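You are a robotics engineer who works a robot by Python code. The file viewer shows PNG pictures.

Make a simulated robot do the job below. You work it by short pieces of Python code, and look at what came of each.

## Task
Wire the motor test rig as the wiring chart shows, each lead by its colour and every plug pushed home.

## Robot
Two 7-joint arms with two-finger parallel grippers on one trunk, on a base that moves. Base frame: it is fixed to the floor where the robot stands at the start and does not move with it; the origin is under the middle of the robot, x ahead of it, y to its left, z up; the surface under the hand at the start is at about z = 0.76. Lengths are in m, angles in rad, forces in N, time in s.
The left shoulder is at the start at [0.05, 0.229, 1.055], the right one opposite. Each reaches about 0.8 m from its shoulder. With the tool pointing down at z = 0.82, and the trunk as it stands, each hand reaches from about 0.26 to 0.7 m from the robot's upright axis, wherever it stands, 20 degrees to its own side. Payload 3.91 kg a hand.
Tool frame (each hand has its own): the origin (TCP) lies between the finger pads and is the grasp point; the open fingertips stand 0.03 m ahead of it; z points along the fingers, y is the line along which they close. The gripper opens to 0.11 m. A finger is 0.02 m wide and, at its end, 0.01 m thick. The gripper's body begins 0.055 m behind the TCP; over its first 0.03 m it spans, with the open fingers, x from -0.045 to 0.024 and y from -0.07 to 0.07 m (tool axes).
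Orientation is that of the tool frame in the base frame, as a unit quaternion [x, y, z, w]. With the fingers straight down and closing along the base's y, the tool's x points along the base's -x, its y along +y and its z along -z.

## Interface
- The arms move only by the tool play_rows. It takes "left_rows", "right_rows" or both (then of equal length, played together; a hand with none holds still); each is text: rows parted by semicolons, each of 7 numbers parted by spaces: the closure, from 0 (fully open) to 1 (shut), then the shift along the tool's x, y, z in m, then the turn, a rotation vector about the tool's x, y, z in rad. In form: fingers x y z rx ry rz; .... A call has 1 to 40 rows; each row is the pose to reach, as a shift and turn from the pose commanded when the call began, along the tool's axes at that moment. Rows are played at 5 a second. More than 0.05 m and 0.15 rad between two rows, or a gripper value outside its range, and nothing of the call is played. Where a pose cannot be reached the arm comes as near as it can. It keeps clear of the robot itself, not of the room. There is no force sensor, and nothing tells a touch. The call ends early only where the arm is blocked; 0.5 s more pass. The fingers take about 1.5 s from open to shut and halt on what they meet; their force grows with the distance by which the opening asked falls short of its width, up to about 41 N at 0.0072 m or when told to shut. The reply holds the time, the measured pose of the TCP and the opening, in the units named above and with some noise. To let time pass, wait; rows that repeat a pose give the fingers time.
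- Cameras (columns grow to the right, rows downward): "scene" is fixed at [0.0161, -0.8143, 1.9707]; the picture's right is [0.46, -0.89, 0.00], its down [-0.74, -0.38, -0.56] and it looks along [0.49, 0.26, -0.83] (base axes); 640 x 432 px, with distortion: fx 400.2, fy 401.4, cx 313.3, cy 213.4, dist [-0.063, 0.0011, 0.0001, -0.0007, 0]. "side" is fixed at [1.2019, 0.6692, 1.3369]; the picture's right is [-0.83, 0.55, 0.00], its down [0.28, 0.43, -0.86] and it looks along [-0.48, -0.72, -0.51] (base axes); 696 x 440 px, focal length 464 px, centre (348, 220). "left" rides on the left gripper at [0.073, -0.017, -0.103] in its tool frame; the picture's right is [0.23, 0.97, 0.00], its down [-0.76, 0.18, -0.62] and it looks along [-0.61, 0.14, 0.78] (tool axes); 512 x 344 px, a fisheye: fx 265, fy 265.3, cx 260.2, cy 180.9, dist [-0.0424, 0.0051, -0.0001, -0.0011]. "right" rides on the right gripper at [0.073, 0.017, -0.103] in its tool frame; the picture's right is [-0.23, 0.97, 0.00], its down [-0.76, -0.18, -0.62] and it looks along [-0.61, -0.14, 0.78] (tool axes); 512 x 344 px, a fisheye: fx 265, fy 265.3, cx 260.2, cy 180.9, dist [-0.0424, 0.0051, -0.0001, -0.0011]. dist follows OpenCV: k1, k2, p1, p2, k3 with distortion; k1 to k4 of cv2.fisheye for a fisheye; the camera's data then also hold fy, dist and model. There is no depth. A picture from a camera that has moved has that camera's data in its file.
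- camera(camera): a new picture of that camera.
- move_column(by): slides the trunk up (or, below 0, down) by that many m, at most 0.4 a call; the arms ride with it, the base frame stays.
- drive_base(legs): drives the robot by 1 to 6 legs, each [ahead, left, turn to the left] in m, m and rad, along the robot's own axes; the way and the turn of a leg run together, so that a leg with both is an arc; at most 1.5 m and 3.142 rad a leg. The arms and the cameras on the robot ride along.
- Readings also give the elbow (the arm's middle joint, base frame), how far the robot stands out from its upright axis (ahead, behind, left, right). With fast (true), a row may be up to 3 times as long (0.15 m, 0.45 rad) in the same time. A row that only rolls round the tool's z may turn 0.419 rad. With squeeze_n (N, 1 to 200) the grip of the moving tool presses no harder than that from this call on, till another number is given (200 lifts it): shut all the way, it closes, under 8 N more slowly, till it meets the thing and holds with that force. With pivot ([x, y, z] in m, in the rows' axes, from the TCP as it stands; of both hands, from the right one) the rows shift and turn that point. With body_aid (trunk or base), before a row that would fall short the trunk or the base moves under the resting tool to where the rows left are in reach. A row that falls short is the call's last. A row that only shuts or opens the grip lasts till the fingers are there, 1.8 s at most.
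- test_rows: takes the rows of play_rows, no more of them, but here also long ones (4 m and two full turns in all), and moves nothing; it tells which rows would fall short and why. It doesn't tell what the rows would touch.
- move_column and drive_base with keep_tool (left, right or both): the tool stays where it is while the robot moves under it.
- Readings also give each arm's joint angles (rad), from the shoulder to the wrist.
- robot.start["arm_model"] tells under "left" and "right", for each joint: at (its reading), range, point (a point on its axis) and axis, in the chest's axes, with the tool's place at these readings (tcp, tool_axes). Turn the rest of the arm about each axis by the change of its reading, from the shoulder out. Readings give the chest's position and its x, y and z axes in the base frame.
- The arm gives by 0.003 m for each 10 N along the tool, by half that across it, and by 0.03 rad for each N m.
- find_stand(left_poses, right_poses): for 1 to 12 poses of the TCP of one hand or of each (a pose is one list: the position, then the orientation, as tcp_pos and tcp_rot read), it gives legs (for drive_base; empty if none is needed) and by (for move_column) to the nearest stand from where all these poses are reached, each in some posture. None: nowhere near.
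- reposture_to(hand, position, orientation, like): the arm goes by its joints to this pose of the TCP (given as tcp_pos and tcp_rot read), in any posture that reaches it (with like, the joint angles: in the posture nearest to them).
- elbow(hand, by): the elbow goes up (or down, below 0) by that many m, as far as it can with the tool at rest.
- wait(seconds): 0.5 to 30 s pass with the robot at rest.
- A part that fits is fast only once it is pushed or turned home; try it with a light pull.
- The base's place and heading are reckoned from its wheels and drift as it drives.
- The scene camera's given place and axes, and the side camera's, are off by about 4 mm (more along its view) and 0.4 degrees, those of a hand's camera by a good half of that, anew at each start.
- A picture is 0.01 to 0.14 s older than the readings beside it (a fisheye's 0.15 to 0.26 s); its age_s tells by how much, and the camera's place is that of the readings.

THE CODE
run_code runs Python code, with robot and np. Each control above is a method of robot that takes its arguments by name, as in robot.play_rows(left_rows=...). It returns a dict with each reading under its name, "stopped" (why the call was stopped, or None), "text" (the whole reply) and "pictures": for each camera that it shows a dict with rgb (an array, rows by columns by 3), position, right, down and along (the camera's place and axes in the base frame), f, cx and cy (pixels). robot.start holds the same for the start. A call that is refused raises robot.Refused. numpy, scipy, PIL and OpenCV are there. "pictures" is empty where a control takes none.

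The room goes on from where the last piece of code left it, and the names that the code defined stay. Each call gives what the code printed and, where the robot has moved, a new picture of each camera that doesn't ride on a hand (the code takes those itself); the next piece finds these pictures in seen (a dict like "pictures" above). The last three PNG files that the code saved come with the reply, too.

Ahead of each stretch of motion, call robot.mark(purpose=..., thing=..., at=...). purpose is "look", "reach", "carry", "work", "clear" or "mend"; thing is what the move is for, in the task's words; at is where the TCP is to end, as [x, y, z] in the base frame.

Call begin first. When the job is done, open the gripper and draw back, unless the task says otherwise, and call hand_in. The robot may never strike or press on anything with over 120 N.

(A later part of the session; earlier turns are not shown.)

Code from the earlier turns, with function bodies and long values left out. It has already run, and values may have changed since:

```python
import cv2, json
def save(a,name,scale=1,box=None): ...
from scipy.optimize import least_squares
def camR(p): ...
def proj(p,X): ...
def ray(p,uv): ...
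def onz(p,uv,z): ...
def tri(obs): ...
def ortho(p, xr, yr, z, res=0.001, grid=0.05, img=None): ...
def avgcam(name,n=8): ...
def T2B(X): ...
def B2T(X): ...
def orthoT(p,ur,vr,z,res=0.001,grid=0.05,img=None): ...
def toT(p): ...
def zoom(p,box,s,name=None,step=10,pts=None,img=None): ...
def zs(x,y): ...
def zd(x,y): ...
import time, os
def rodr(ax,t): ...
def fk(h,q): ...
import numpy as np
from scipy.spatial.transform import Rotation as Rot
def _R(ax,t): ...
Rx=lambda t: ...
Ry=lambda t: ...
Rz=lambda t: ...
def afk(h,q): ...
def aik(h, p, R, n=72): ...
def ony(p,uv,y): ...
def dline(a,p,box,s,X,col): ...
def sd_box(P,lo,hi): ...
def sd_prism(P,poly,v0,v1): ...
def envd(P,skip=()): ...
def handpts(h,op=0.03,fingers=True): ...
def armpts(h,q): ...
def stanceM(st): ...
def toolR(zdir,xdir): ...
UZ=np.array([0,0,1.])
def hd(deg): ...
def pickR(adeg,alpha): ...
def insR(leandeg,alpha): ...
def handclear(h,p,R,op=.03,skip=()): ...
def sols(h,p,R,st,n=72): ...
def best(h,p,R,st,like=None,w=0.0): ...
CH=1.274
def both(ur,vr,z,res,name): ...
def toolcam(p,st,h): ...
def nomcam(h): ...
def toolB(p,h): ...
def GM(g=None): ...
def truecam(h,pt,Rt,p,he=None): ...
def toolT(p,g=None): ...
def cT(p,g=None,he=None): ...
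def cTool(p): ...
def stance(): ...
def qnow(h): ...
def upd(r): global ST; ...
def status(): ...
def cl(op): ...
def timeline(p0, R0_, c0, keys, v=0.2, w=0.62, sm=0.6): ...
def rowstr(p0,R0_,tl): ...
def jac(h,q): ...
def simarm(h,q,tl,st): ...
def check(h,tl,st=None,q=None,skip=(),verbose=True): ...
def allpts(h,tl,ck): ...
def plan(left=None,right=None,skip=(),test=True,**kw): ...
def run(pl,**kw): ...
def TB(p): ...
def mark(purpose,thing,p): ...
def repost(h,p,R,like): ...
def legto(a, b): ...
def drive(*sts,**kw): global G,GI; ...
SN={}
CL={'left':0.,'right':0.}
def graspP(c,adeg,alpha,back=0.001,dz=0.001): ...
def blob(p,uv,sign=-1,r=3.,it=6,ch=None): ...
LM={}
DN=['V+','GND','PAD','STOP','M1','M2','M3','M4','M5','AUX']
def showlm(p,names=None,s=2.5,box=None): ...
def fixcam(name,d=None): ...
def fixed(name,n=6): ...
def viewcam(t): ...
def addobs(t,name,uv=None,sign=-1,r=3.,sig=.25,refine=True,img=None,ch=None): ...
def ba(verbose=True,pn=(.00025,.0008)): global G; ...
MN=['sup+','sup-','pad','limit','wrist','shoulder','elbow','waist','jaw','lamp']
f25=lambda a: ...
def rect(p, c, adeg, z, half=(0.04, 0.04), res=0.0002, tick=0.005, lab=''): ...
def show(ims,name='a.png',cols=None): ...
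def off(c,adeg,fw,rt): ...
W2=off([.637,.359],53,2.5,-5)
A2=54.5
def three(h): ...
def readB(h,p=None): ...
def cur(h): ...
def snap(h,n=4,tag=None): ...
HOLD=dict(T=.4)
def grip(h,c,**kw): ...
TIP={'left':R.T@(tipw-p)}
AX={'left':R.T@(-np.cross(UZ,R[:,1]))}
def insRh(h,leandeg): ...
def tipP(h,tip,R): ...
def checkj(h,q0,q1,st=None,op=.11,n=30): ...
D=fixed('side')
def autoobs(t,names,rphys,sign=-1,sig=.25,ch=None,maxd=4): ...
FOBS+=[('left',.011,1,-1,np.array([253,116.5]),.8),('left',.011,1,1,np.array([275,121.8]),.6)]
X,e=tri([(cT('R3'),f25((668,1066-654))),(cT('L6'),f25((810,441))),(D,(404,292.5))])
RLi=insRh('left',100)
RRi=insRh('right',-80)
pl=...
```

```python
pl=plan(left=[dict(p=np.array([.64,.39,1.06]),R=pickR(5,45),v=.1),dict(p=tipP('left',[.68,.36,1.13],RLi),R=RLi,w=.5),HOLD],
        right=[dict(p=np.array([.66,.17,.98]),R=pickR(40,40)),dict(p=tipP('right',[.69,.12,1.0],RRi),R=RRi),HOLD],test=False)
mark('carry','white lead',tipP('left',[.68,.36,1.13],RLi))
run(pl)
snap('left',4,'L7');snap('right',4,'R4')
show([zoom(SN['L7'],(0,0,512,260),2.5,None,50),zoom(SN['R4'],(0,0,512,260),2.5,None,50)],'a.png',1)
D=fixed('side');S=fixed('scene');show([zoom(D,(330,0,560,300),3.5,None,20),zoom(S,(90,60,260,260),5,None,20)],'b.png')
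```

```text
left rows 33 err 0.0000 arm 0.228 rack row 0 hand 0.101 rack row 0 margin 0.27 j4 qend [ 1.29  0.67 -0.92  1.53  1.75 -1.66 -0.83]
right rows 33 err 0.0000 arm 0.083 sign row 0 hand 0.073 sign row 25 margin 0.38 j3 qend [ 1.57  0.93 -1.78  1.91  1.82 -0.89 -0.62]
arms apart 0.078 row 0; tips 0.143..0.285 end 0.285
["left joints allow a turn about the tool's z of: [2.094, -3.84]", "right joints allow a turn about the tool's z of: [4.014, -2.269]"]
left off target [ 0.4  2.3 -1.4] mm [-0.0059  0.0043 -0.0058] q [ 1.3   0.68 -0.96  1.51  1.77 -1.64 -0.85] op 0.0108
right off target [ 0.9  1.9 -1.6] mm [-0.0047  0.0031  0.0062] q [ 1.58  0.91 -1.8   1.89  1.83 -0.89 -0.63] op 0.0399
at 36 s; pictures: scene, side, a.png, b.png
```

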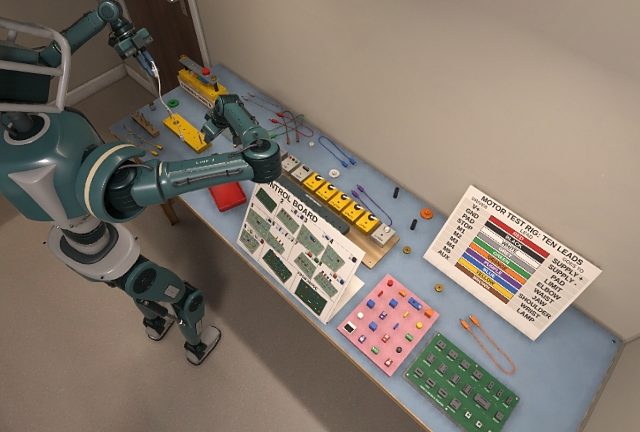

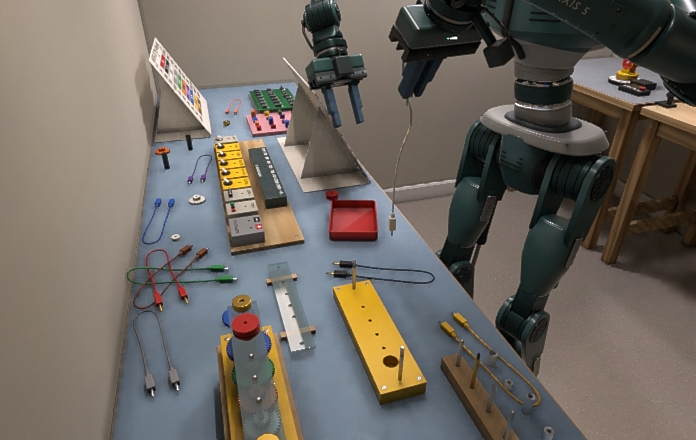

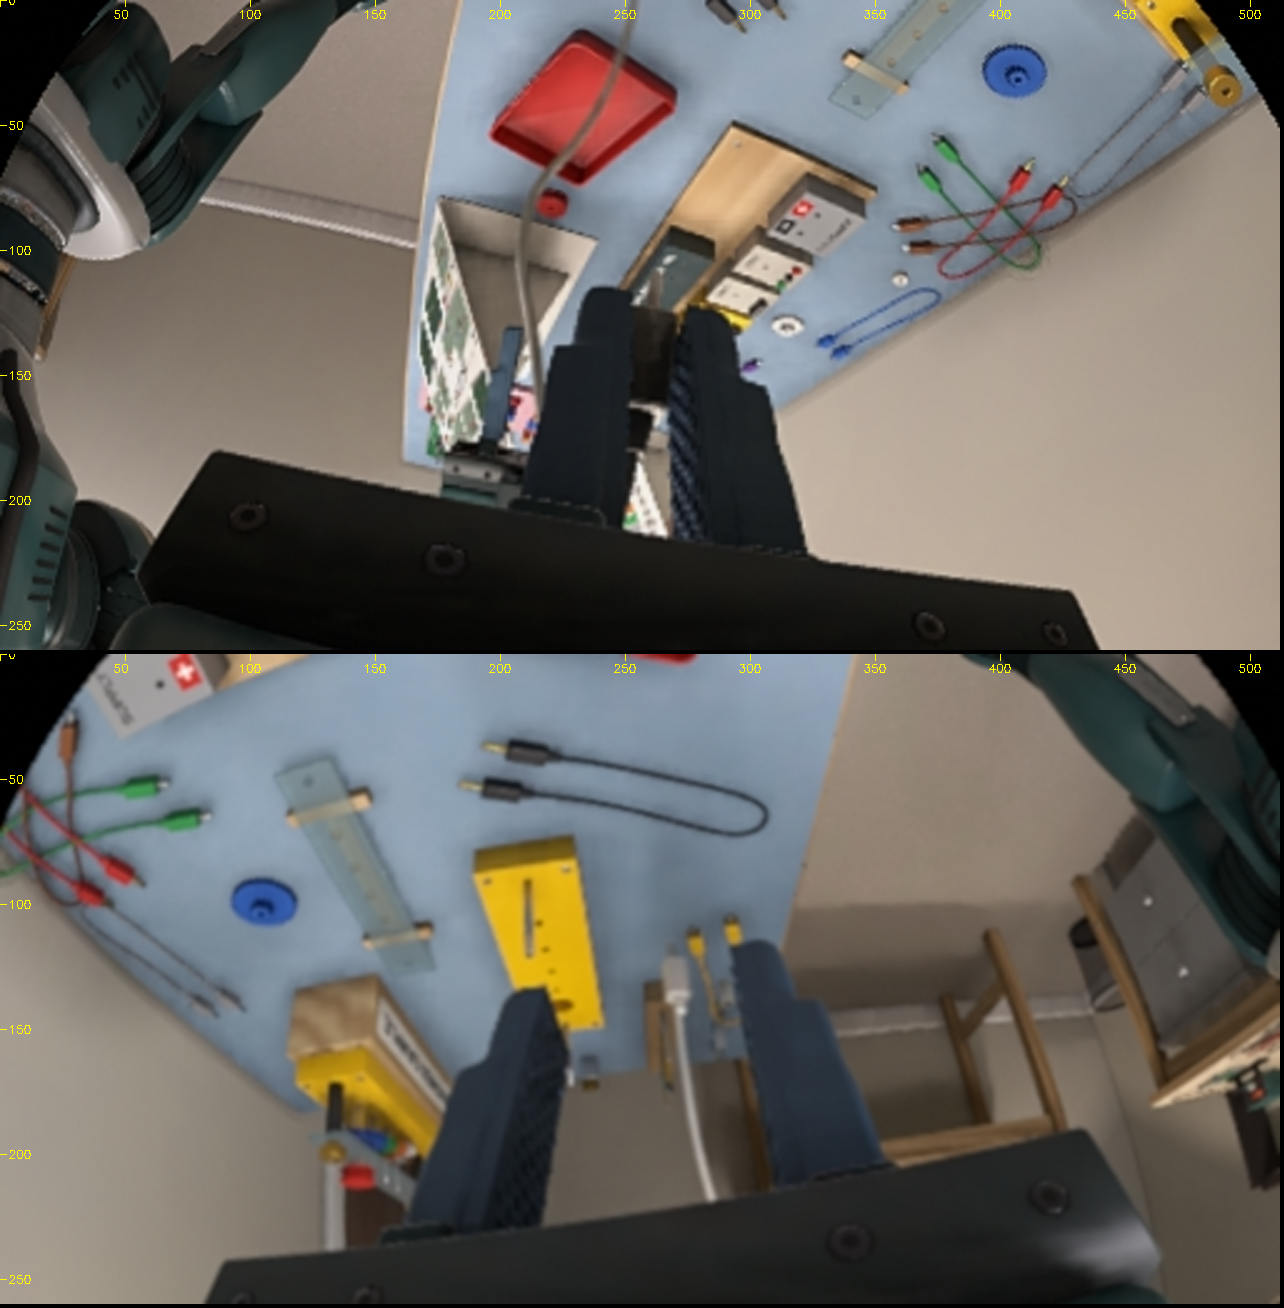

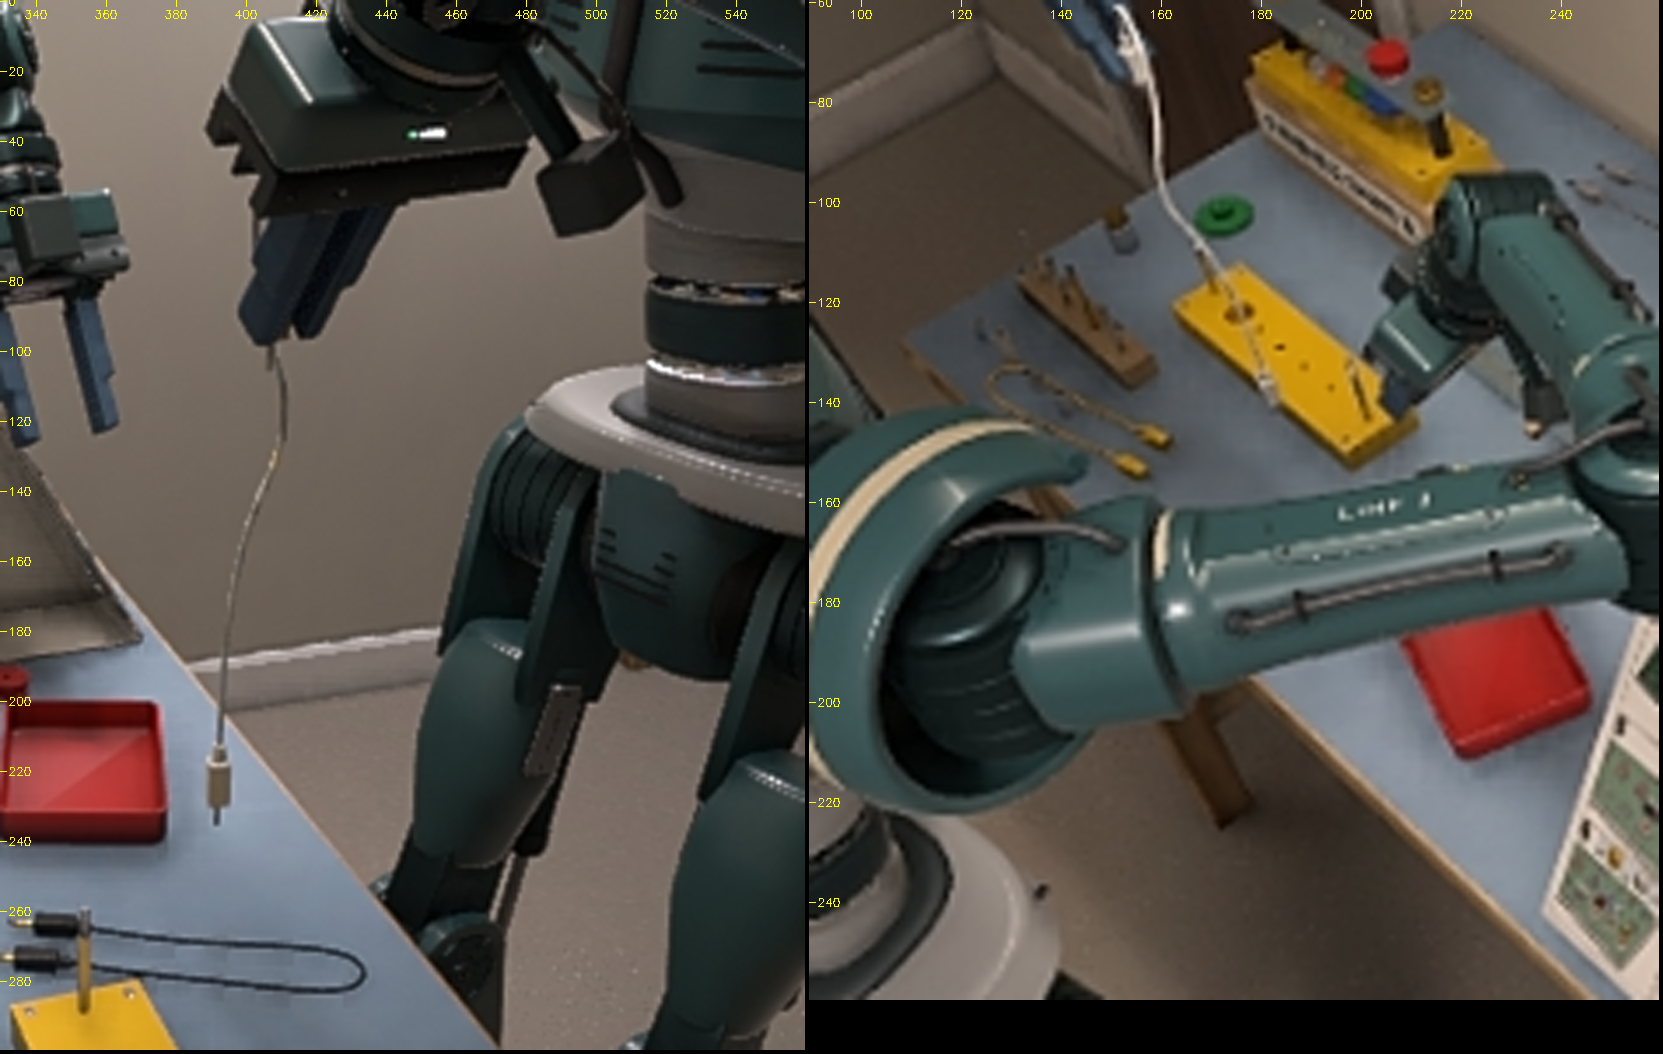

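```python
ims=[];t0=time.time()
for i in range(10):
    r=robot.camera(camera='side');a=r['pictures']['side']['rgb'];r2=robot.camera(camera='scene')
    ims.append(zoom(r['pictures']['side'],(378,195,408,245),5,None,0));ims.append(zoom(r2['pictures']['scene'],(166,110,196,160),5,None,0))
    print(round(time.time()-t0,2),end=' ')
show(ims[::2]+ims[1::2],'a.png',10)
X,e=tri([(fixcam('side'),(391.5,234.7)),(fixcam('scene'),(183.2,141.3))]);print(X,e,cur('left'))
```

```text
1.24 2.09 2.86 3.54 4.27 5.02 5.68 6.45 7.21 8.14 [0.6732 0.3146 0.8736] [array([-0.6 , -0.02]), array([-0.28,  0.08])] (array([0.6773, 0.382 , 1.1745]), array([[-0.1448,  0.9858,  0.0849],
       [ 0.8345,  0.1678, -0.5248],
       [-0.5316, -0.0052, -0.847 ]]))
at 36 s; pictures: a.png
```

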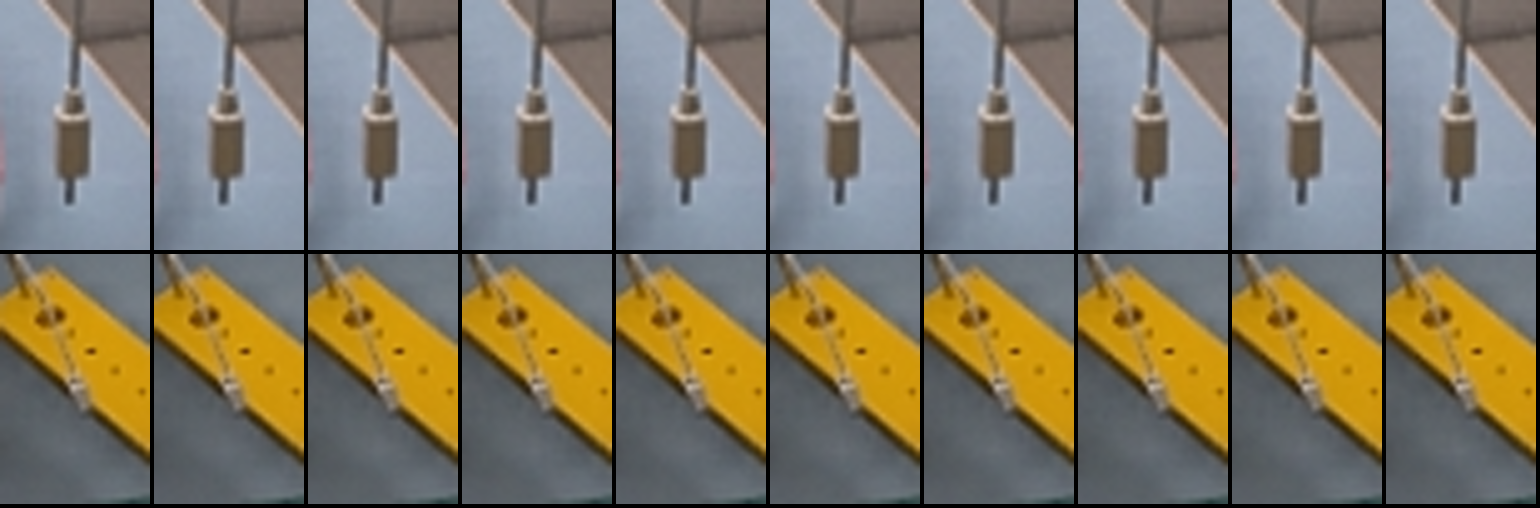

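```python
def airP(tip,leandeg,alpha=56,ahead=.0165,deep=.002):
    # pin tip 'ahead' below the lowest finger corner; axis passes 'deep' short of the tip edge's middle
    R=insR(leandeg,alpha);al=np.radians(alpha);d=hd(leandeg)
    mid=np.asarray(tip)+UZ*(ahead+.01*np.cos(al))+d*deep
    return mid-R@np.array([0,0,.03]),R
hang=X.copy()
pa,Ra=airP(hang,-80)
pl=plan(right=[dict(p=pa+hd(-80)*.04,R=Ra,v=.15),HOLD])
mark('reach','white lead, hanging plug',pa)
run(pl)
snap('right',4,'R5');D=fixed('side',3);S=fixed('scene',3)
show([zoom(SN['R5'],(195,70,335,215),6,None,10,proj(cT('R5'),[hang,hang+UZ*.0135,hang+UZ*.0385])),zoom(D,(370,195,410,245),10,None,10,proj(D,hang)),zoom(S,(166,115,206,165),10,None,10,proj(S,hang))],'a.png')
```

```text
right rows 12 err 0.0002 arm 0.099 sign row 9 hand 0.075 sign row 0 margin 0.63 j4 qend [ 1.33  0.39 -1.86  1.46  1.67 -0.62 -0.51]
arms apart 0.186 row 9; tips 0.260..0.285 end 0.272
test: every row is in reach
["right joints allow a turn about the tool's z of: [4.189, -2.443]"]
right off target [ 0.1 -1.3  2.5] mm [-0.0057 -0.0001  0.0003] q [ 1.32  0.39 -1.84  1.47  1.65 -0.65 -0.5 ] op 0.0399
at 39 s; pictures: scene, side, a.png
```

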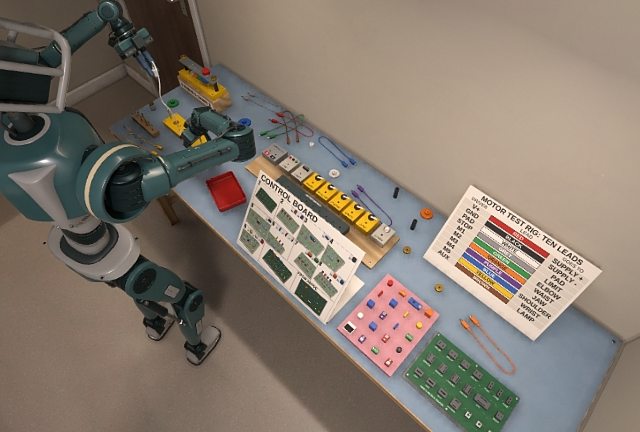

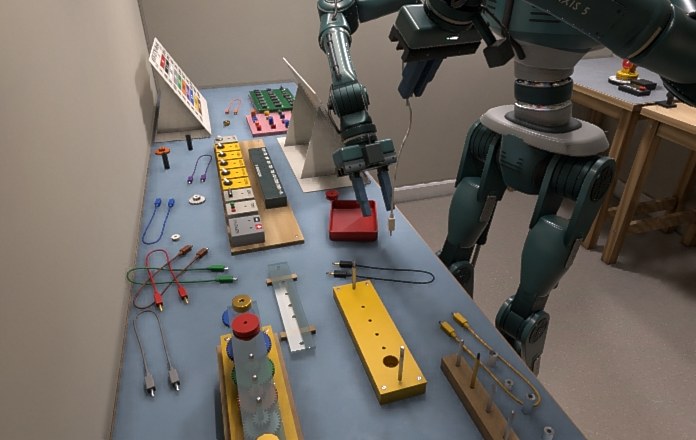

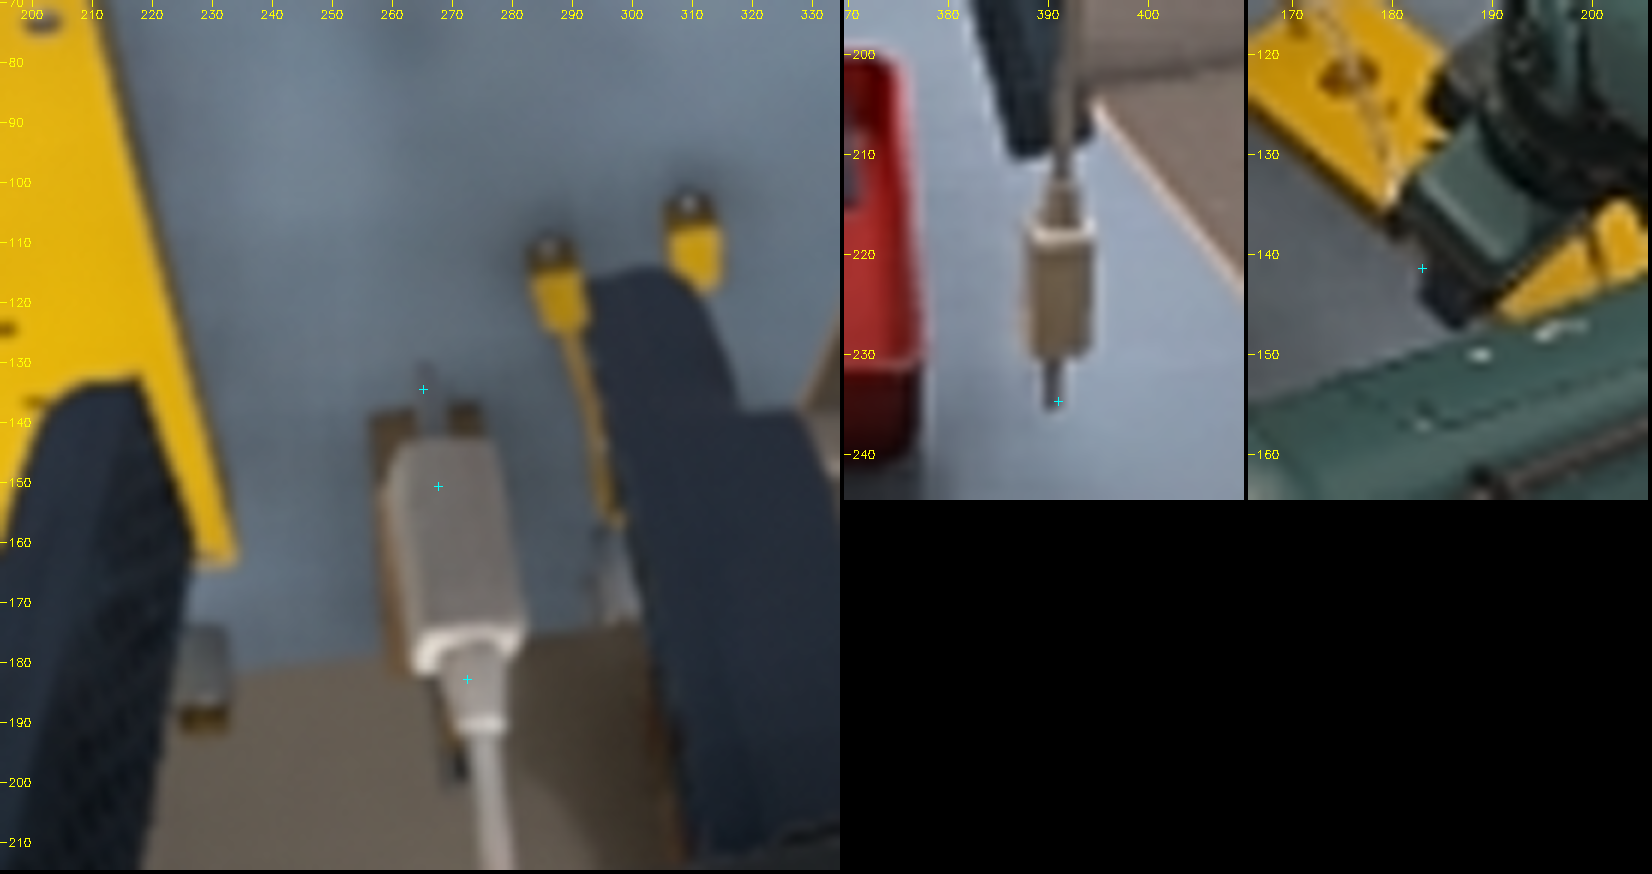

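```python
open('lib5.py','w').write('''
from scipy.ndimage import map_coordinates
def occl(cam,X,hands,m=.0007):
    hid=np.zeros(len(X),bool)
    for p,R,op in hands:
        o=R.T@(cam['position']-p);d=(X-p)@R-o
        B=[([-.045,-.07,-.1],[.024,.07,-.055])]
        for s in(-1,1):
            for y1,z0,z1 in((.011,0,.0295),(.016,-.056,.003)):
                ya,yb=sorted([s*(op/2+.0008+m),s*(op/2+y1)]);B.append(([-.01,ya,z0],[.01,yb,z1]))
        for lo,hi in B:
            with np.errstate(divide='ignore',invalid='ignore'):
                t0=(np.array(lo)-m-o)/d;t1=(np.array(hi)+m-o)/d
            a=np.minimum(t0,t1).max(1);b=np.maximum(t0,t1).min(1);hid|=(a<b)&(a<1)&(b>0.02)
    return hid
def plugsegs(cam,c,R,dm):
    # plug frame: z to the pin. returns list (A,B,kind) in plug frame
    L,W,H,rp,lp=dm;o=R.T@(cam['position']-c);hs=np.array([W,H,L])/2;S=[];rr=.0009
    for k in range(3):
        i,j=(k+1)%3,(k+2)%3
        for si in(-1,1):
            for sj in(-1,1):
                e=np.zeros(3);e[i]=si*hs[i];e[j]=sj*hs[j];d=o-e;d/=np.linalg.norm(d);vi=d[i]*si;vj=d[j]*sj
                if max(vi,vj)<=0: continue
                if min(vi,vj)>0 and min(vi,vj)<.3: continue
                n=np.zeros(3)
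                if min(vi,vj)>0: n[i]=si;n[j]=sj;kind='in'
                else: n[i]=si*abs(vj);n[j]=sj*abs(vi);kind='sil'
                n/=np.linalg.norm(n);e[i]-=si*rr;e[j]-=sj*rr;e+=n*rr
                t=np.zeros(3);t[k]=hs[k]-.0015
                fr=[(-1,-.33),(-.33,.33),(.33,1)] if k==2 else [(-1,-.45),(.45,1)]
                if k!=2 and e[2]<0 and (e*[1,1,0])@o<0: continue
                for a,b in fr: S.append((e+a*t,e+b*t,kind))
    n=np.array([-o[1],o[0],0]);n/=np.linalg.norm(n);el=o[2]/np.hypot(o[0],o[1])
    z0=L/2+max(0,-el)*W*.6+.0015
    if z0<L/2+lp-.004:
        for s in(-1,1): S.append((s*n*rp+[0,0,z0],s*n*rp+[0,0,L/2+lp-.003],'pin'))
    d=o/np.linalg.norm(o);up=np.array([0,0,1.])-d*d[2];up/=np.linalg.norm(up);tp=np.array([0,0,L/2+lp-rp*.7])+up*rp*.7
    S.append((tp-n*.0004,tp+n*.0004,'tip'))
    return S
def fitplug(cams,c,R,dm,hands=(),prior=None,ws=(4,3,2,1.5,1.2),freedim=False,zfix=None):
    c=np.array(c,float);R=np.array(R);dm=np.array(dm,float);c0=c.copy();R0_=R.copy();dm0=dm.copy()
    sp=np.array(prior if prior is not None else [.01,.01,.01,.3,.3,.5])
    for w in ws:
        M=[]
        for ci,cam in enumerate(cams):
            img=cam['rgb'].astype(float)
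            for si,(A,B,kind) in enumerate(plugsegs(cam,c,R,dm)):
                X=c+np.linspace(A,B,6)@R.T
                ok=~occl(cam,X,hands)
                if ok.sum()<4: continue
                uv=proj(cam,X);t=uv[-1]-uv[0];ln=np.linalg.norm(t)
                if ln<.3: continue
                t/=ln;n=np.array([-t[1],t[0]]);s=np.arange(-w-.5,w+.51,.25);P=uv[ok][:,None]+s[None,:,None]*n
                if P.min()<1 or P[...,0].max()>img.shape[1]-2 or P[...,1].max()>img.shape[0]-2: continue
                v=np.stack([map_coordinates(img[...,k],[P[...,1],P[...,0]],order=1) for k in range(3)],-1).mean(0)
                g=np.linalg.norm(v[4:]-v[:-4],axis=1);ss=s[2:-2];gw=g*np.exp(-.5*(ss/(w*1.2))**2);k=gw.argmax()
                while 0<k<len(g)-1 and max(g[k-1],g[k+1])>g[k]: k+=1 if g[k+1]>g[k-1] else -1
                if k==0 or k==len(g)-1 or g[k]<4: continue
                lo,hi=max(0,k-3),min(len(g),k+4);ww=np.maximum(g[lo:hi]-.6*g[k],0);o=(ww*ss[lo:hi]).sum()/ww.sum()
                mid=np.linspace(A,B,6)[ok].mean(0)
                M.append((ci,mid,n,uv[ok].mean(0)+o*n,min(1,g[k]/20)*{'sil':1,'in':.6,'pin':.7,'tip':.7}[kind],kind))
        def f(x):
            Rn=R@Rot.from_rotvec(x[3:6]).as_matrix();cn=c+x[:3];r=[];d2=dm+x[6:]
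            for ci,mid,n,u,wt,kind in M:
                m=mid.copy()
                if kind in('sil','in'): m*=np.array([d2[1]/dm[1],d2[2]/dm[2],d2[0]/dm[0]])
                elif kind=='pin': m[:2]*=d2[3]/dm[3]
                else: m[2]+=x[6]/2+x[10]
                r.append((proj(cams[ci],cn+Rn@m)-u)@n*wt/.25)
            r=np.array(r);r=r/(1+(r/(1.5*w))**2)**.25
            return np.r_[r,(cn-c0)/sp[:3],Rot.from_matrix(R0_.T@Rn).as_rotvec()/sp[3:],(d2-dm0)/(.002 if freedim else 1e-6)]
        s=least_squares(f,np.zeros(11),x_scale=[.001]*3+[.05]*3+[.001]*5,max_nfev=12);x=s.x;c=c+x[:3];R=R@Rot.from_rotvec(x[3:6]).as_matrix();dm=dm+x[6:]
    sd=np.sqrt(np.diag(np.linalg.inv(s.jac.T@s.jac)))
    return dict(c=c,R=R,dm=dm,tip=c+R[:,2]*(dm[0]/2+dm[4]),ax=R[:,2],sd=sd,M=M,rms=float(np.sqrt(np.mean(s.fun[:len(M)]**2))*.25) if M else 9,n=len(M))
def drawplug(cam,F,s=7,half=(32,45),extra=None,lab=''):
    u=proj(cam,F['c']+F['ax']*.006);H,W=cam['rgb'].shape[:2]
    x0=int(np.clip(u[0]-half[0],0,W-2*half[0]));y0=int(np.clip(u[1]-half[1],0,H-2*half[1]));box=(x0,y0,x0+2*half[0],y0+2*half[1])
    a=zoom(cam,box,s,None,10,None if extra is None else proj(cam,np.array(extra)))
    for A,B,kind in plugsegs(cam,F['c'],F['R'],F['dm']):
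        uv=(proj(cam,F['c']+np.array([A,B])@F['R'].T)-box[:2]+.5)*s-.5
        cv2.line(a,tuple(np.round(uv[0]*16).astype(int)),tuple(np.round(uv[1]*16).astype(int)),(255,0,255),1,cv2.LINE_AA,4)
    if lab: cv2.putText(a,lab,(30,a.shape[0]-8),0,.5,(255,255,0),1)
    return a
def lyingR(adeg): a=hd(adeg);return np.stack([np.cross(UZ,a),UZ,a],1)
def hangR(deg): d=hd(deg);return np.stack([np.cross(d,-UZ),d,-UZ],1)
def handof(t):
    p=SN[t] if isinstance(t,str) else t;return (*toolT(p),p['op'])
def rep(F): print('c',F['c'],'tip',F['tip'],'ax',F['ax'].round(3),'y',F['R'][:,1].round(3),'sd',(F['sd'][:3]*1e3).round(2),F['sd'][3:6].round(3),'dm',(F['dm']*1e3).round(2),'rms %.2f n %d'%(F['rms'],F['n']))
''')
exec(open('lib5.py').read())
DMW=[.025,.012,.012,.0016,.013]
cams=[cT('L2'),cT('L3'),cT('L4'),fixcam('side')]
F=fitplug(cams,np.r_[off(W2,A2,-1.5,0),.766],lyingR(A2),DMW,[handof('L4')][:0],freedim=True);rep(F)
ims=[drawplug(c_,F) for c_ in cams[1:3]]
F2=fitplug([cT('R5')],hang+UZ*.0235,hangR(-96),F['dm'],[handof('R5')],prior=[.005,.003,.005,.1,.1,.3]);rep(F2)
ims.append(drawplug(cT('R5'),F2));show(ims)
```

```text
c [0.6329 0.3608 0.7714] tip [0.6466 0.3806 0.7717] ax [0.568 0.823 0.014] y [-0.094  0.048  0.994] sd [0.1  0.13 0.31] [0.023 0.005 0.057] dm [24.88 11.02  3.23  1.58 11.68] rms 0.26 n 51
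c [0.6739 0.314  0.8941] tip [0.6737 0.3138 0.87  ] ax [-0.009 -0.008 -1.   ] y [-0.001 -1.     0.008] sd [0.18 2.87 1.51] [0.099 0.018 0.103] dm [24.88 11.02  3.23  1.58 11.68] rms 0.19 n 6
at 39 s; pictures: a.png
```

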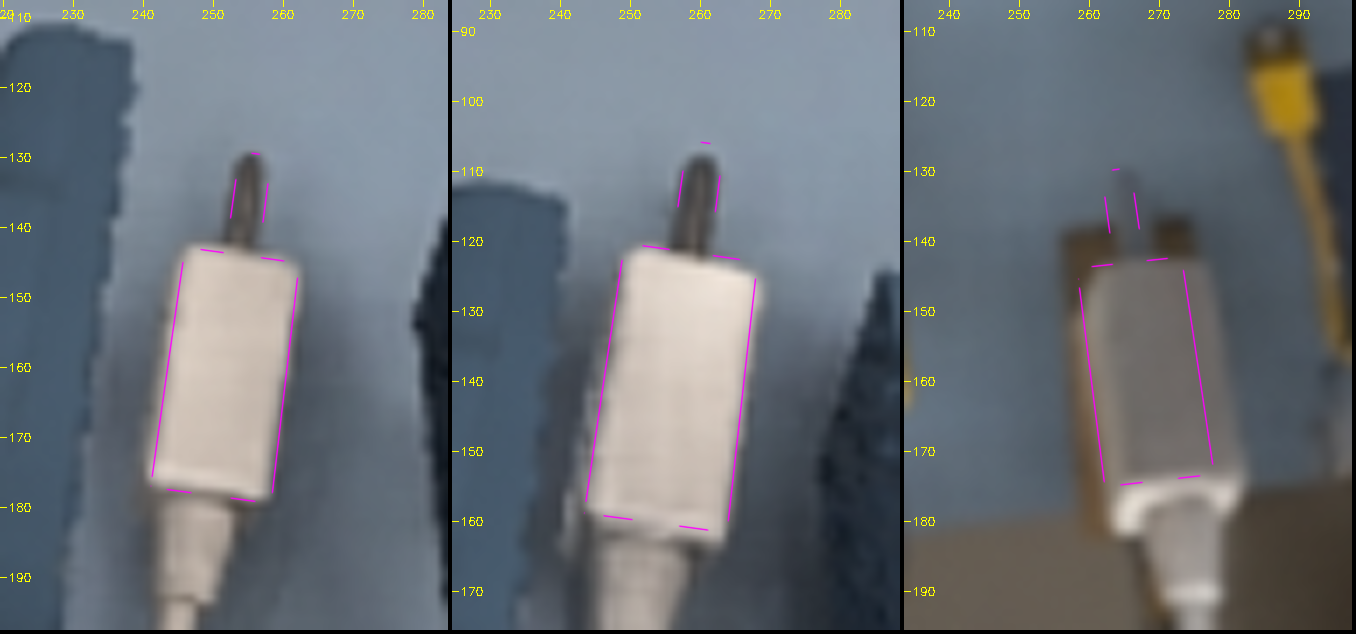

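```python
DMW=[.025,.0117,.0117,.0016,.0135]
X,e=tri([(cT('R5'),(265,130)),(D,(390.4,235.5))]);print(X,e)
F2=fitplug([cT('R5'),D],X+UZ*.026,hangR(-96),DMW,[handof('R5')],prior=[.005,.005,.005,.05,.05,.3],ws=(2,1.5,1.2));rep(F2)
show([drawplug(cT('R5'),F2),drawplug(D,F2,16,(14,20))])
print(np.degrees(np.arctan2(F2['R'][1,1],F2['R'][0,1])))
```

```text
[0.673  0.3127 0.8707] [array([-0.24, -0.07]), array([ 0.1 , -0.04])]
c [0.6728 0.3116 0.8973] tip [0.6731 0.3125 0.8713] ax [ 0.011  0.036 -0.999] y [-0.215 -0.976 -0.038] sd [0.08 0.27 0.15] [0.015 0.01  0.021] dm [25.  11.7 11.7  1.6 13.5] rms 0.19 n 27
-102.44925902231437
at 39 s; pictures: a.png
```

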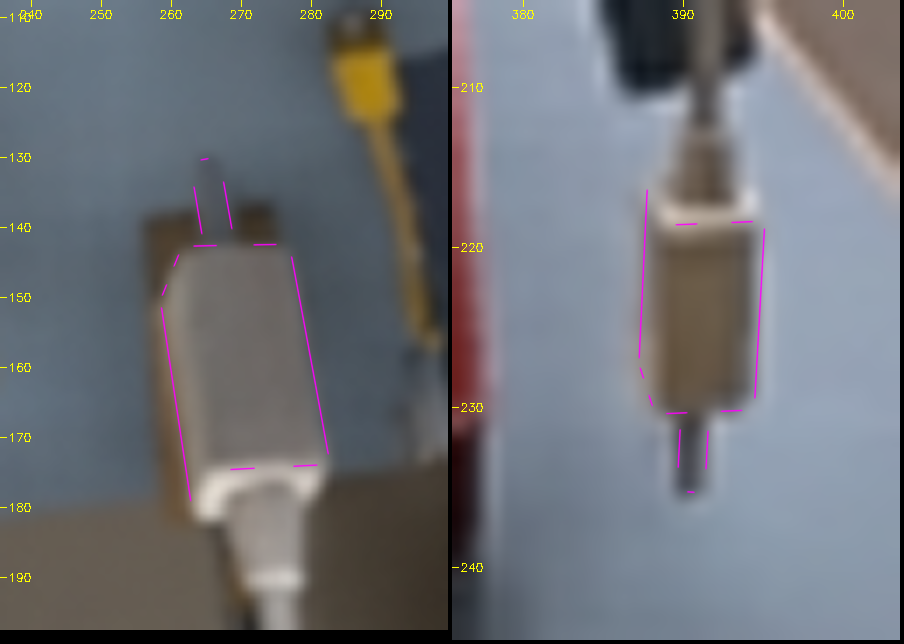

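```python
hang=F2['c']-UZ*.026
pa,Ra=airP(hang,-101,alpha=57)
pl=plan(right=[dict(p=pa+hd(-101)*.02,R=Ra,v=.08,c=cl(.036)),dict(p=pa,v=.04,c=cl(.03)),HOLD],test=False)
run(pl)
snap('right',4,'R6');D=fixed('side',3)
F3=fitplug([cT('R6'),D],F2['c'],F2['R'],DMW,[handof('R6')],prior=[.005,.005,.005,.05,.05,.3],ws=(3,2,1.5,1.2));rep(F3)
p,R=cur('right');print('tip in tool',R.T@(F3['tip']-p),'ax',R.T@F3['ax'],'want',Ra.T@(hang-pa))
show([drawplug(cT('R6'),F3,half=(55,50)),drawplug(D,F3,14,(20,25))])
```

```text
right rows 11 err 0.0002 arm 0.097 sign row 0 hand 0.086 post1 row 8 margin 0.65 j3 qend [ 1.33  0.28 -1.9   1.53  1.12 -0.63  0.38]
arms apart 0.149 row 7; tips 0.263..0.270 end 0.263
["right joints allow a turn about the tool's z of: [3.491, -4.363]"]
right off target [ 1.8  0.9 -0.2] mm [ 0.0038  0.0011 -0.0034] q [ 1.35  0.27 -1.92  1.53  1.12 -0.61  0.4 ] op 0.0305
c [0.6734 0.3113 0.8967] tip [0.6732 0.3119 0.8707] ax [-0.007  0.022 -1.   ] y [-0.24  -0.971 -0.02 ] sd [0.11 0.28 0.17] [0.013 0.006 0.013] dm [25.  11.7 11.7  1.6 13.5] rms 0.22 n 29
tip in tool [0.0114 0.0013 0.0493] ax [0.5304 0.0089 0.8477] want [0.0103 0.     0.0495]
at 41 s; pictures: scene, side, a.png
```

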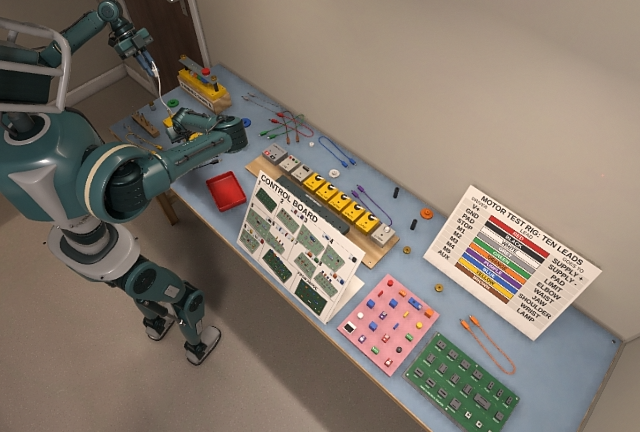

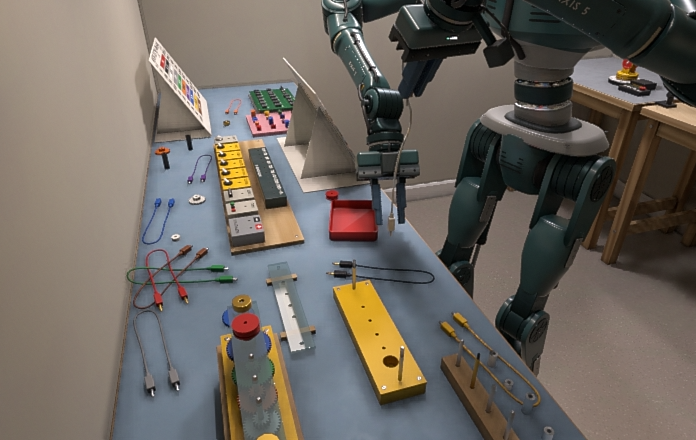

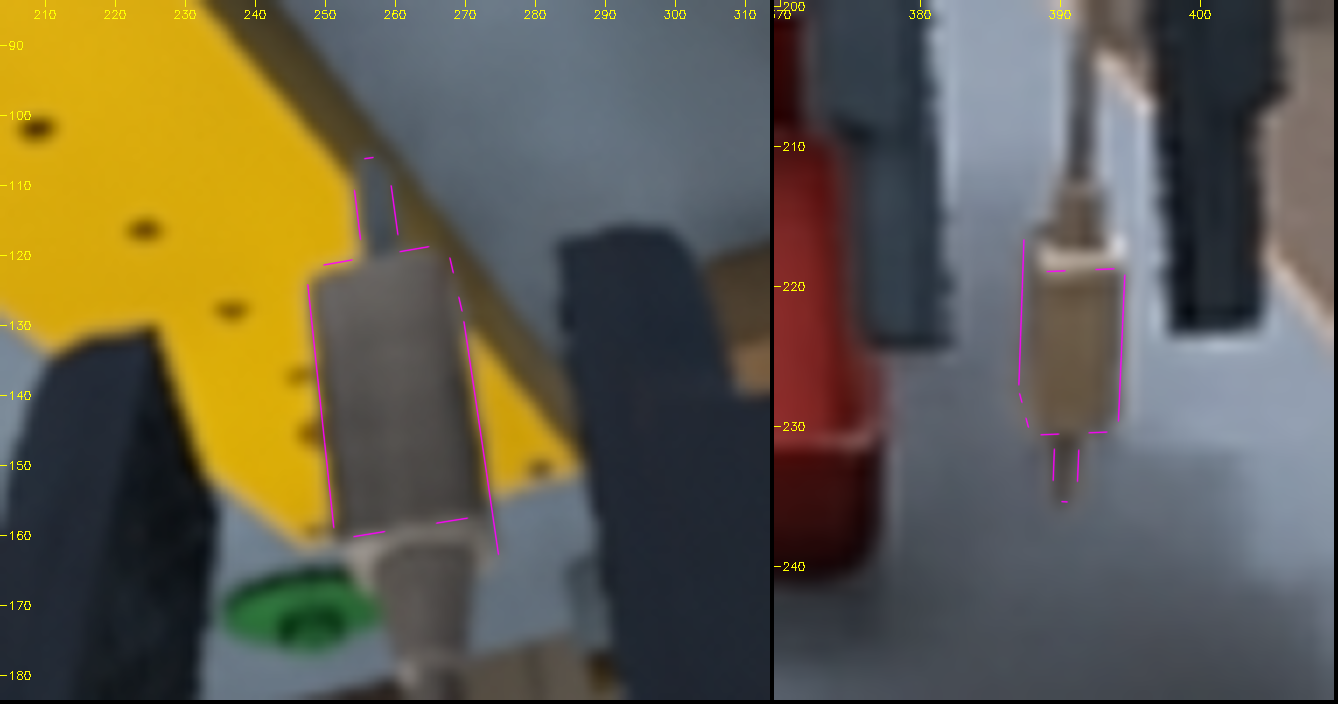

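```python
grip('right',1.0);snap('right',4,'R7');D=fixed('side',3)
F3=fitplug([cT('R7'),D],F3['c'],F3['R'],DMW,[handof('R7')],prior=[.002,.002,.002,.05,.05,.1],ws=(3,2,1.5,1.2));rep(F3)
p,R=cur('right');TIP['right']=R.T@(F3['tip']-p);AX['right']=R.T@F3['ax'];print('tip in tool',TIP['right'],'ax',AX['right'])
show([drawplug(cT('R7'),F3,half=(55,50)),drawplug(D,F3,14,(20,25))])
def carryto(h,tip,lean,stf):
    # pose wanted at stance stf, expressed at the present stance
    R=insRh(h,lean);p=tipP(h,tip,R);Ra,ta=stanceM(stance());Rb,tb=stanceM(stf)
    return dict(p=Ra@Rb.T@(p-tb)+ta,R=Ra@Rb.T@R)
RIG=(0.40,-0.03,0,CH)
kL=carryto('left',[.91,.03,1.04],90,RIG);kR=carryto('right',[.87,-.125,1.04],-75,RIG)
pl=plan(left=[kL],right=[kR],test=False)
for h,tip,ld in(('left',LM['pad'],90),('right',LM['PAD'],-70)):
    R=insRh(h,ld);k={'left':([.91,.03,1.04],90),'right':([.87,-.125,1.04],-75)}[h];R0h=insRh(h,k[1])
    tl=timeline(tipP(h,k[0],R0h),R0h,1,[dict(p=tipP(h,tip+UZ*.02,R),R=R),dict(p=tipP(h,tip-UZ*.0135,R))])
    check(h,tl,RIG,pl[h]['ck']['Q'][-1],skip=('knobs',))
```

```text
right opening 0.0108 t 41.6
c [0.6746 0.3113 0.8977] tip [0.6756 0.3127 0.8718] ax [ 0.036  0.056 -0.998] y [-0.281 -0.957 -0.064] sd [0.23 0.38 0.23] [0.016 0.012 0.026] dm [25.  11.7 11.7  1.6 13.5] rms 0.18 n 19
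tip in tool [ 0.0091 -0.0005  0.0504] ax [ 0.494  -0.0263  0.8691]
left rows 10 err 0.0000 arm 0.325 rack row 5 hand 0.228 post1 row 5 margin 0.37 j6 qend [ 1.17  0.58 -1.06  1.55  1.58 -1.41 -0.72]
right rows 10 err 0.0001 arm 0.105 sign row 0 hand 0.094 post1 row 0 margin 0.63 j3 qend [ 1.62  0.73 -1.7   1.62  2.05 -1.19 -1.05]
arms apart 0.092 row 3; tips 0.122..0.259 end 0.171
left rows 10 err 0.0002 arm 0.139 mods row 8 hand 0.019 mods row 9 margin 0.60 j6 qend [ 0.84  0.34 -1.2   1.07  1.43 -1.01 -1.08]
right rows 10 err 0.0002 arm 0.037 sign row 8 hand 0.021 driver row 9 margin 0.74 j3 qend [ 1.15  0.56 -1.83  1.34  1.9  -0.84 -1.39]
at 42 s; pictures: scene, side, a.png
```

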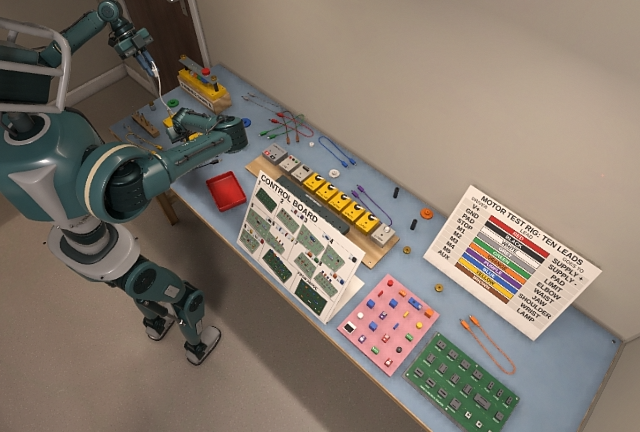

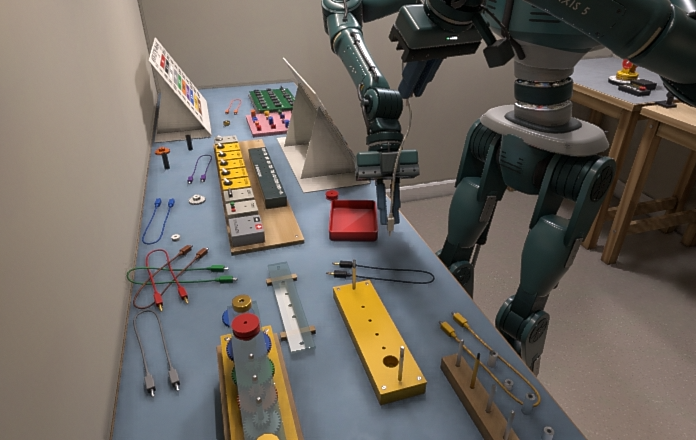

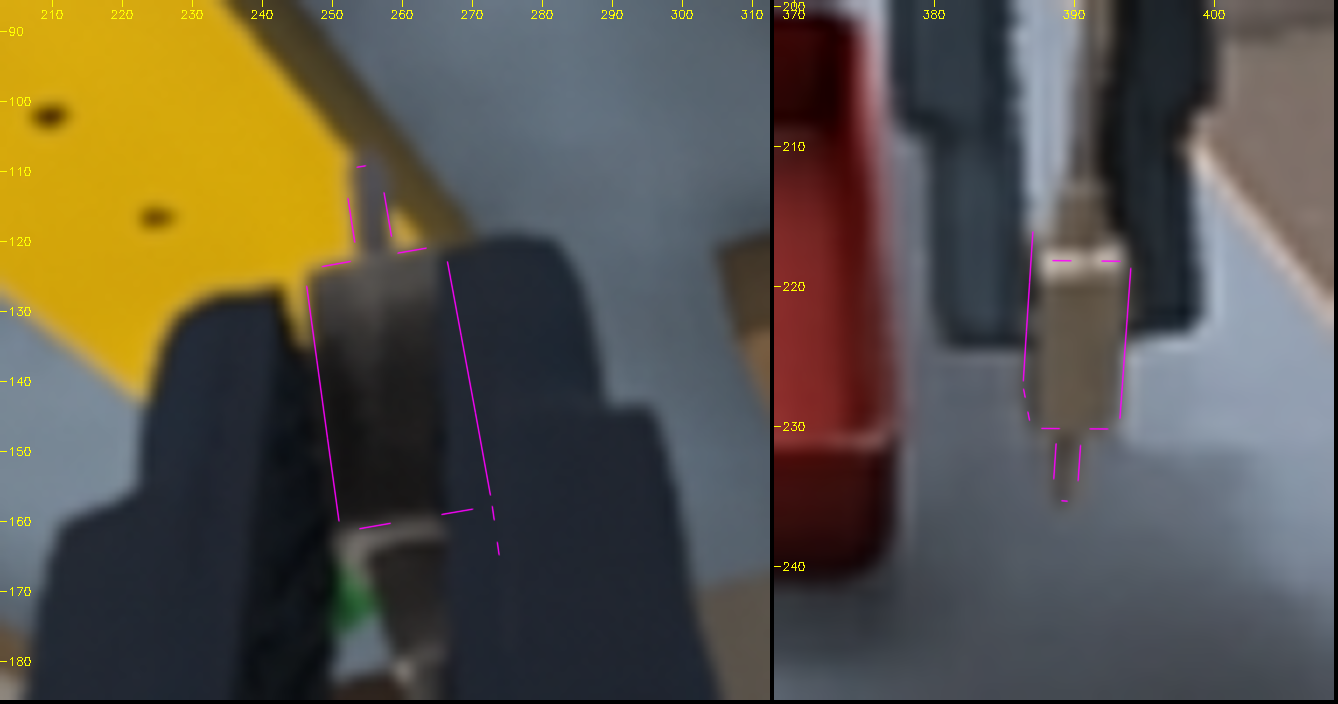

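```python
TIP['right']=np.array([.0107,0,.0497]);AX['right']=np.array([.53,0,.848])
p,R=toolT(SN['L5']);TIP['left']=R.T@(onz(cT('L5'),(261.8,108.0),.7665)-p);print(TIP)
def checkdrive(sts,qs=None,n=12):
    a=np.array(stance());worst=(9,)
    for b in sts:
        leg=legto(a,b)
        for s in np.linspace(0,1,n):
            t=leg[2]*s;V=np.eye(2)*s if abs(leg[2])<1e-4 else np.array([[np.sin(t),-(1-np.cos(t))],[1-np.cos(t),np.sin(t)]])/leg[2]
            d=Rz(a[2])[:2,:2]@V@leg[:2];st=(a[0]+d[0],a[1]+d[1],a[2]+t,a[3]);Rs,ts=stanceM(st)
            for h in('left','right'):
                q=qnow(h) if qs is None else qs[h];P,r=armpts(h,q);D_,N=envd(P@Rs.T+ts);D_=D_-r[:,None];p,R,_,_=afk(h,q);hc=handclear(h,Rs@p+ts,Rs@R,.11*(1-CL[h]))
                worst=min(worst,(round(float(D_.min()),3),h+' arm',N[D_.min(0).argmin()],round(s,2)),(round(float(hc[0]),3),h+' hand',hc[1],round(s,2)))
            B=np.array([[.01,y,.75] for y in(-.115,.115)])@Rs.T+[st[0],st[1],0]
            worst=min(worst,(round(float(.54-B[:,0].max()-.085+.06),3),'thigh+0.06',round(s,2)))
        a=np.array([b[0],b[1],b[2],a[3]])
    print('drive worst',worst)
kL=carryto('left',[.91,.03,1.04],90,RIG);kR=carryto('right',[.87,-.125,1.04],-75,RIG)
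pl=plan(left=[kL],right=[kR],test=False,v=.15)
checkdrive([RIG],{h:pl[h]['ck']['Q'][-1] for h in pl})
```

```text
{'left': array([ 0.0075, -0.0005,  0.0489]), 'right': array([0.0107, 0.    , 0.0497])}
left rows 12 err 0.0000 arm 0.325 rack row 6 hand 0.227 post1 row 6 margin 0.37 j6 qend [ 1.17  0.58 -1.06  1.55  1.58 -1.41 -0.72]
right rows 12 err 0.0001 arm 0.104 sign row 0 hand 0.094 post1 row 0 margin 0.64 j3 qend [ 1.59  0.74 -1.68  1.61  2.07 -1.18 -1.09]
arms apart 0.091 row 4; tips 0.120..0.260 end 0.170
drive worst (0.105, 'thigh+0.06', np.float64(1.0))
at 42 s; pictures: none, as the robot has not moved
```

```python
mark('carry','white lead',[.9,0.0,.85])
run(pl)
drive(RIG)
upd(robot.wait(seconds=.5));status()
snap('left',4,'L8');snap('right',4,'R8')
show([showlm(cT('L8'),MN+DN),showlm(cT('R8'),MN+DN)],'a.png',1)
```

```text
["left joints allow a turn about the tool's z of: [2.269, -3.665]", "right joints allow a turn about the tool's z of: [4.538, -1.92]"]
left off target [1.5 1.5 1.8] mm [ 0.0026  0.0018 -0.0005] q [ 1.16  0.57 -1.05  1.54  1.57 -1.42 -0.72] op 0.0108
right off target [-2.8 -0.9 -2.8] mm [ 0.005  -0.0015  0.0017] q [ 1.58  0.75 -1.67  1.63  2.06 -1.17 -1.08] op 0.0108
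STOPPED: stopped in leg 1: the robot was blocked (the scanner: something stands in the base's way); the commanded pose is now the measured one
legs [[0.147, -0.158, -0.28]] now [0.3564 0.0093 0.0841 1.2751]
t 50.9 stance [0.3564 0.0093 0.0841 1.2751]
left p [0.8603 0.133  1.086 ] z [ 0.043 -0.524 -0.851] x [-0.071  0.848 -0.526] op 0.0108 q [ 1.16  0.57 -1.05  1.54  1.57 -1.42 -0.72] armclr 0.271 wall
right p [ 0.8367 -0.0618  1.0838] z [-0.177  0.502 -0.847] x [ 0.288 -0.796 -0.532] op 0.0108 q [ 1.57  0.75 -1.67  1.63  2.06 -1.17 -1.08] armclr 0.166 sign
at 51 s; pictures: scene, side, a.png
```

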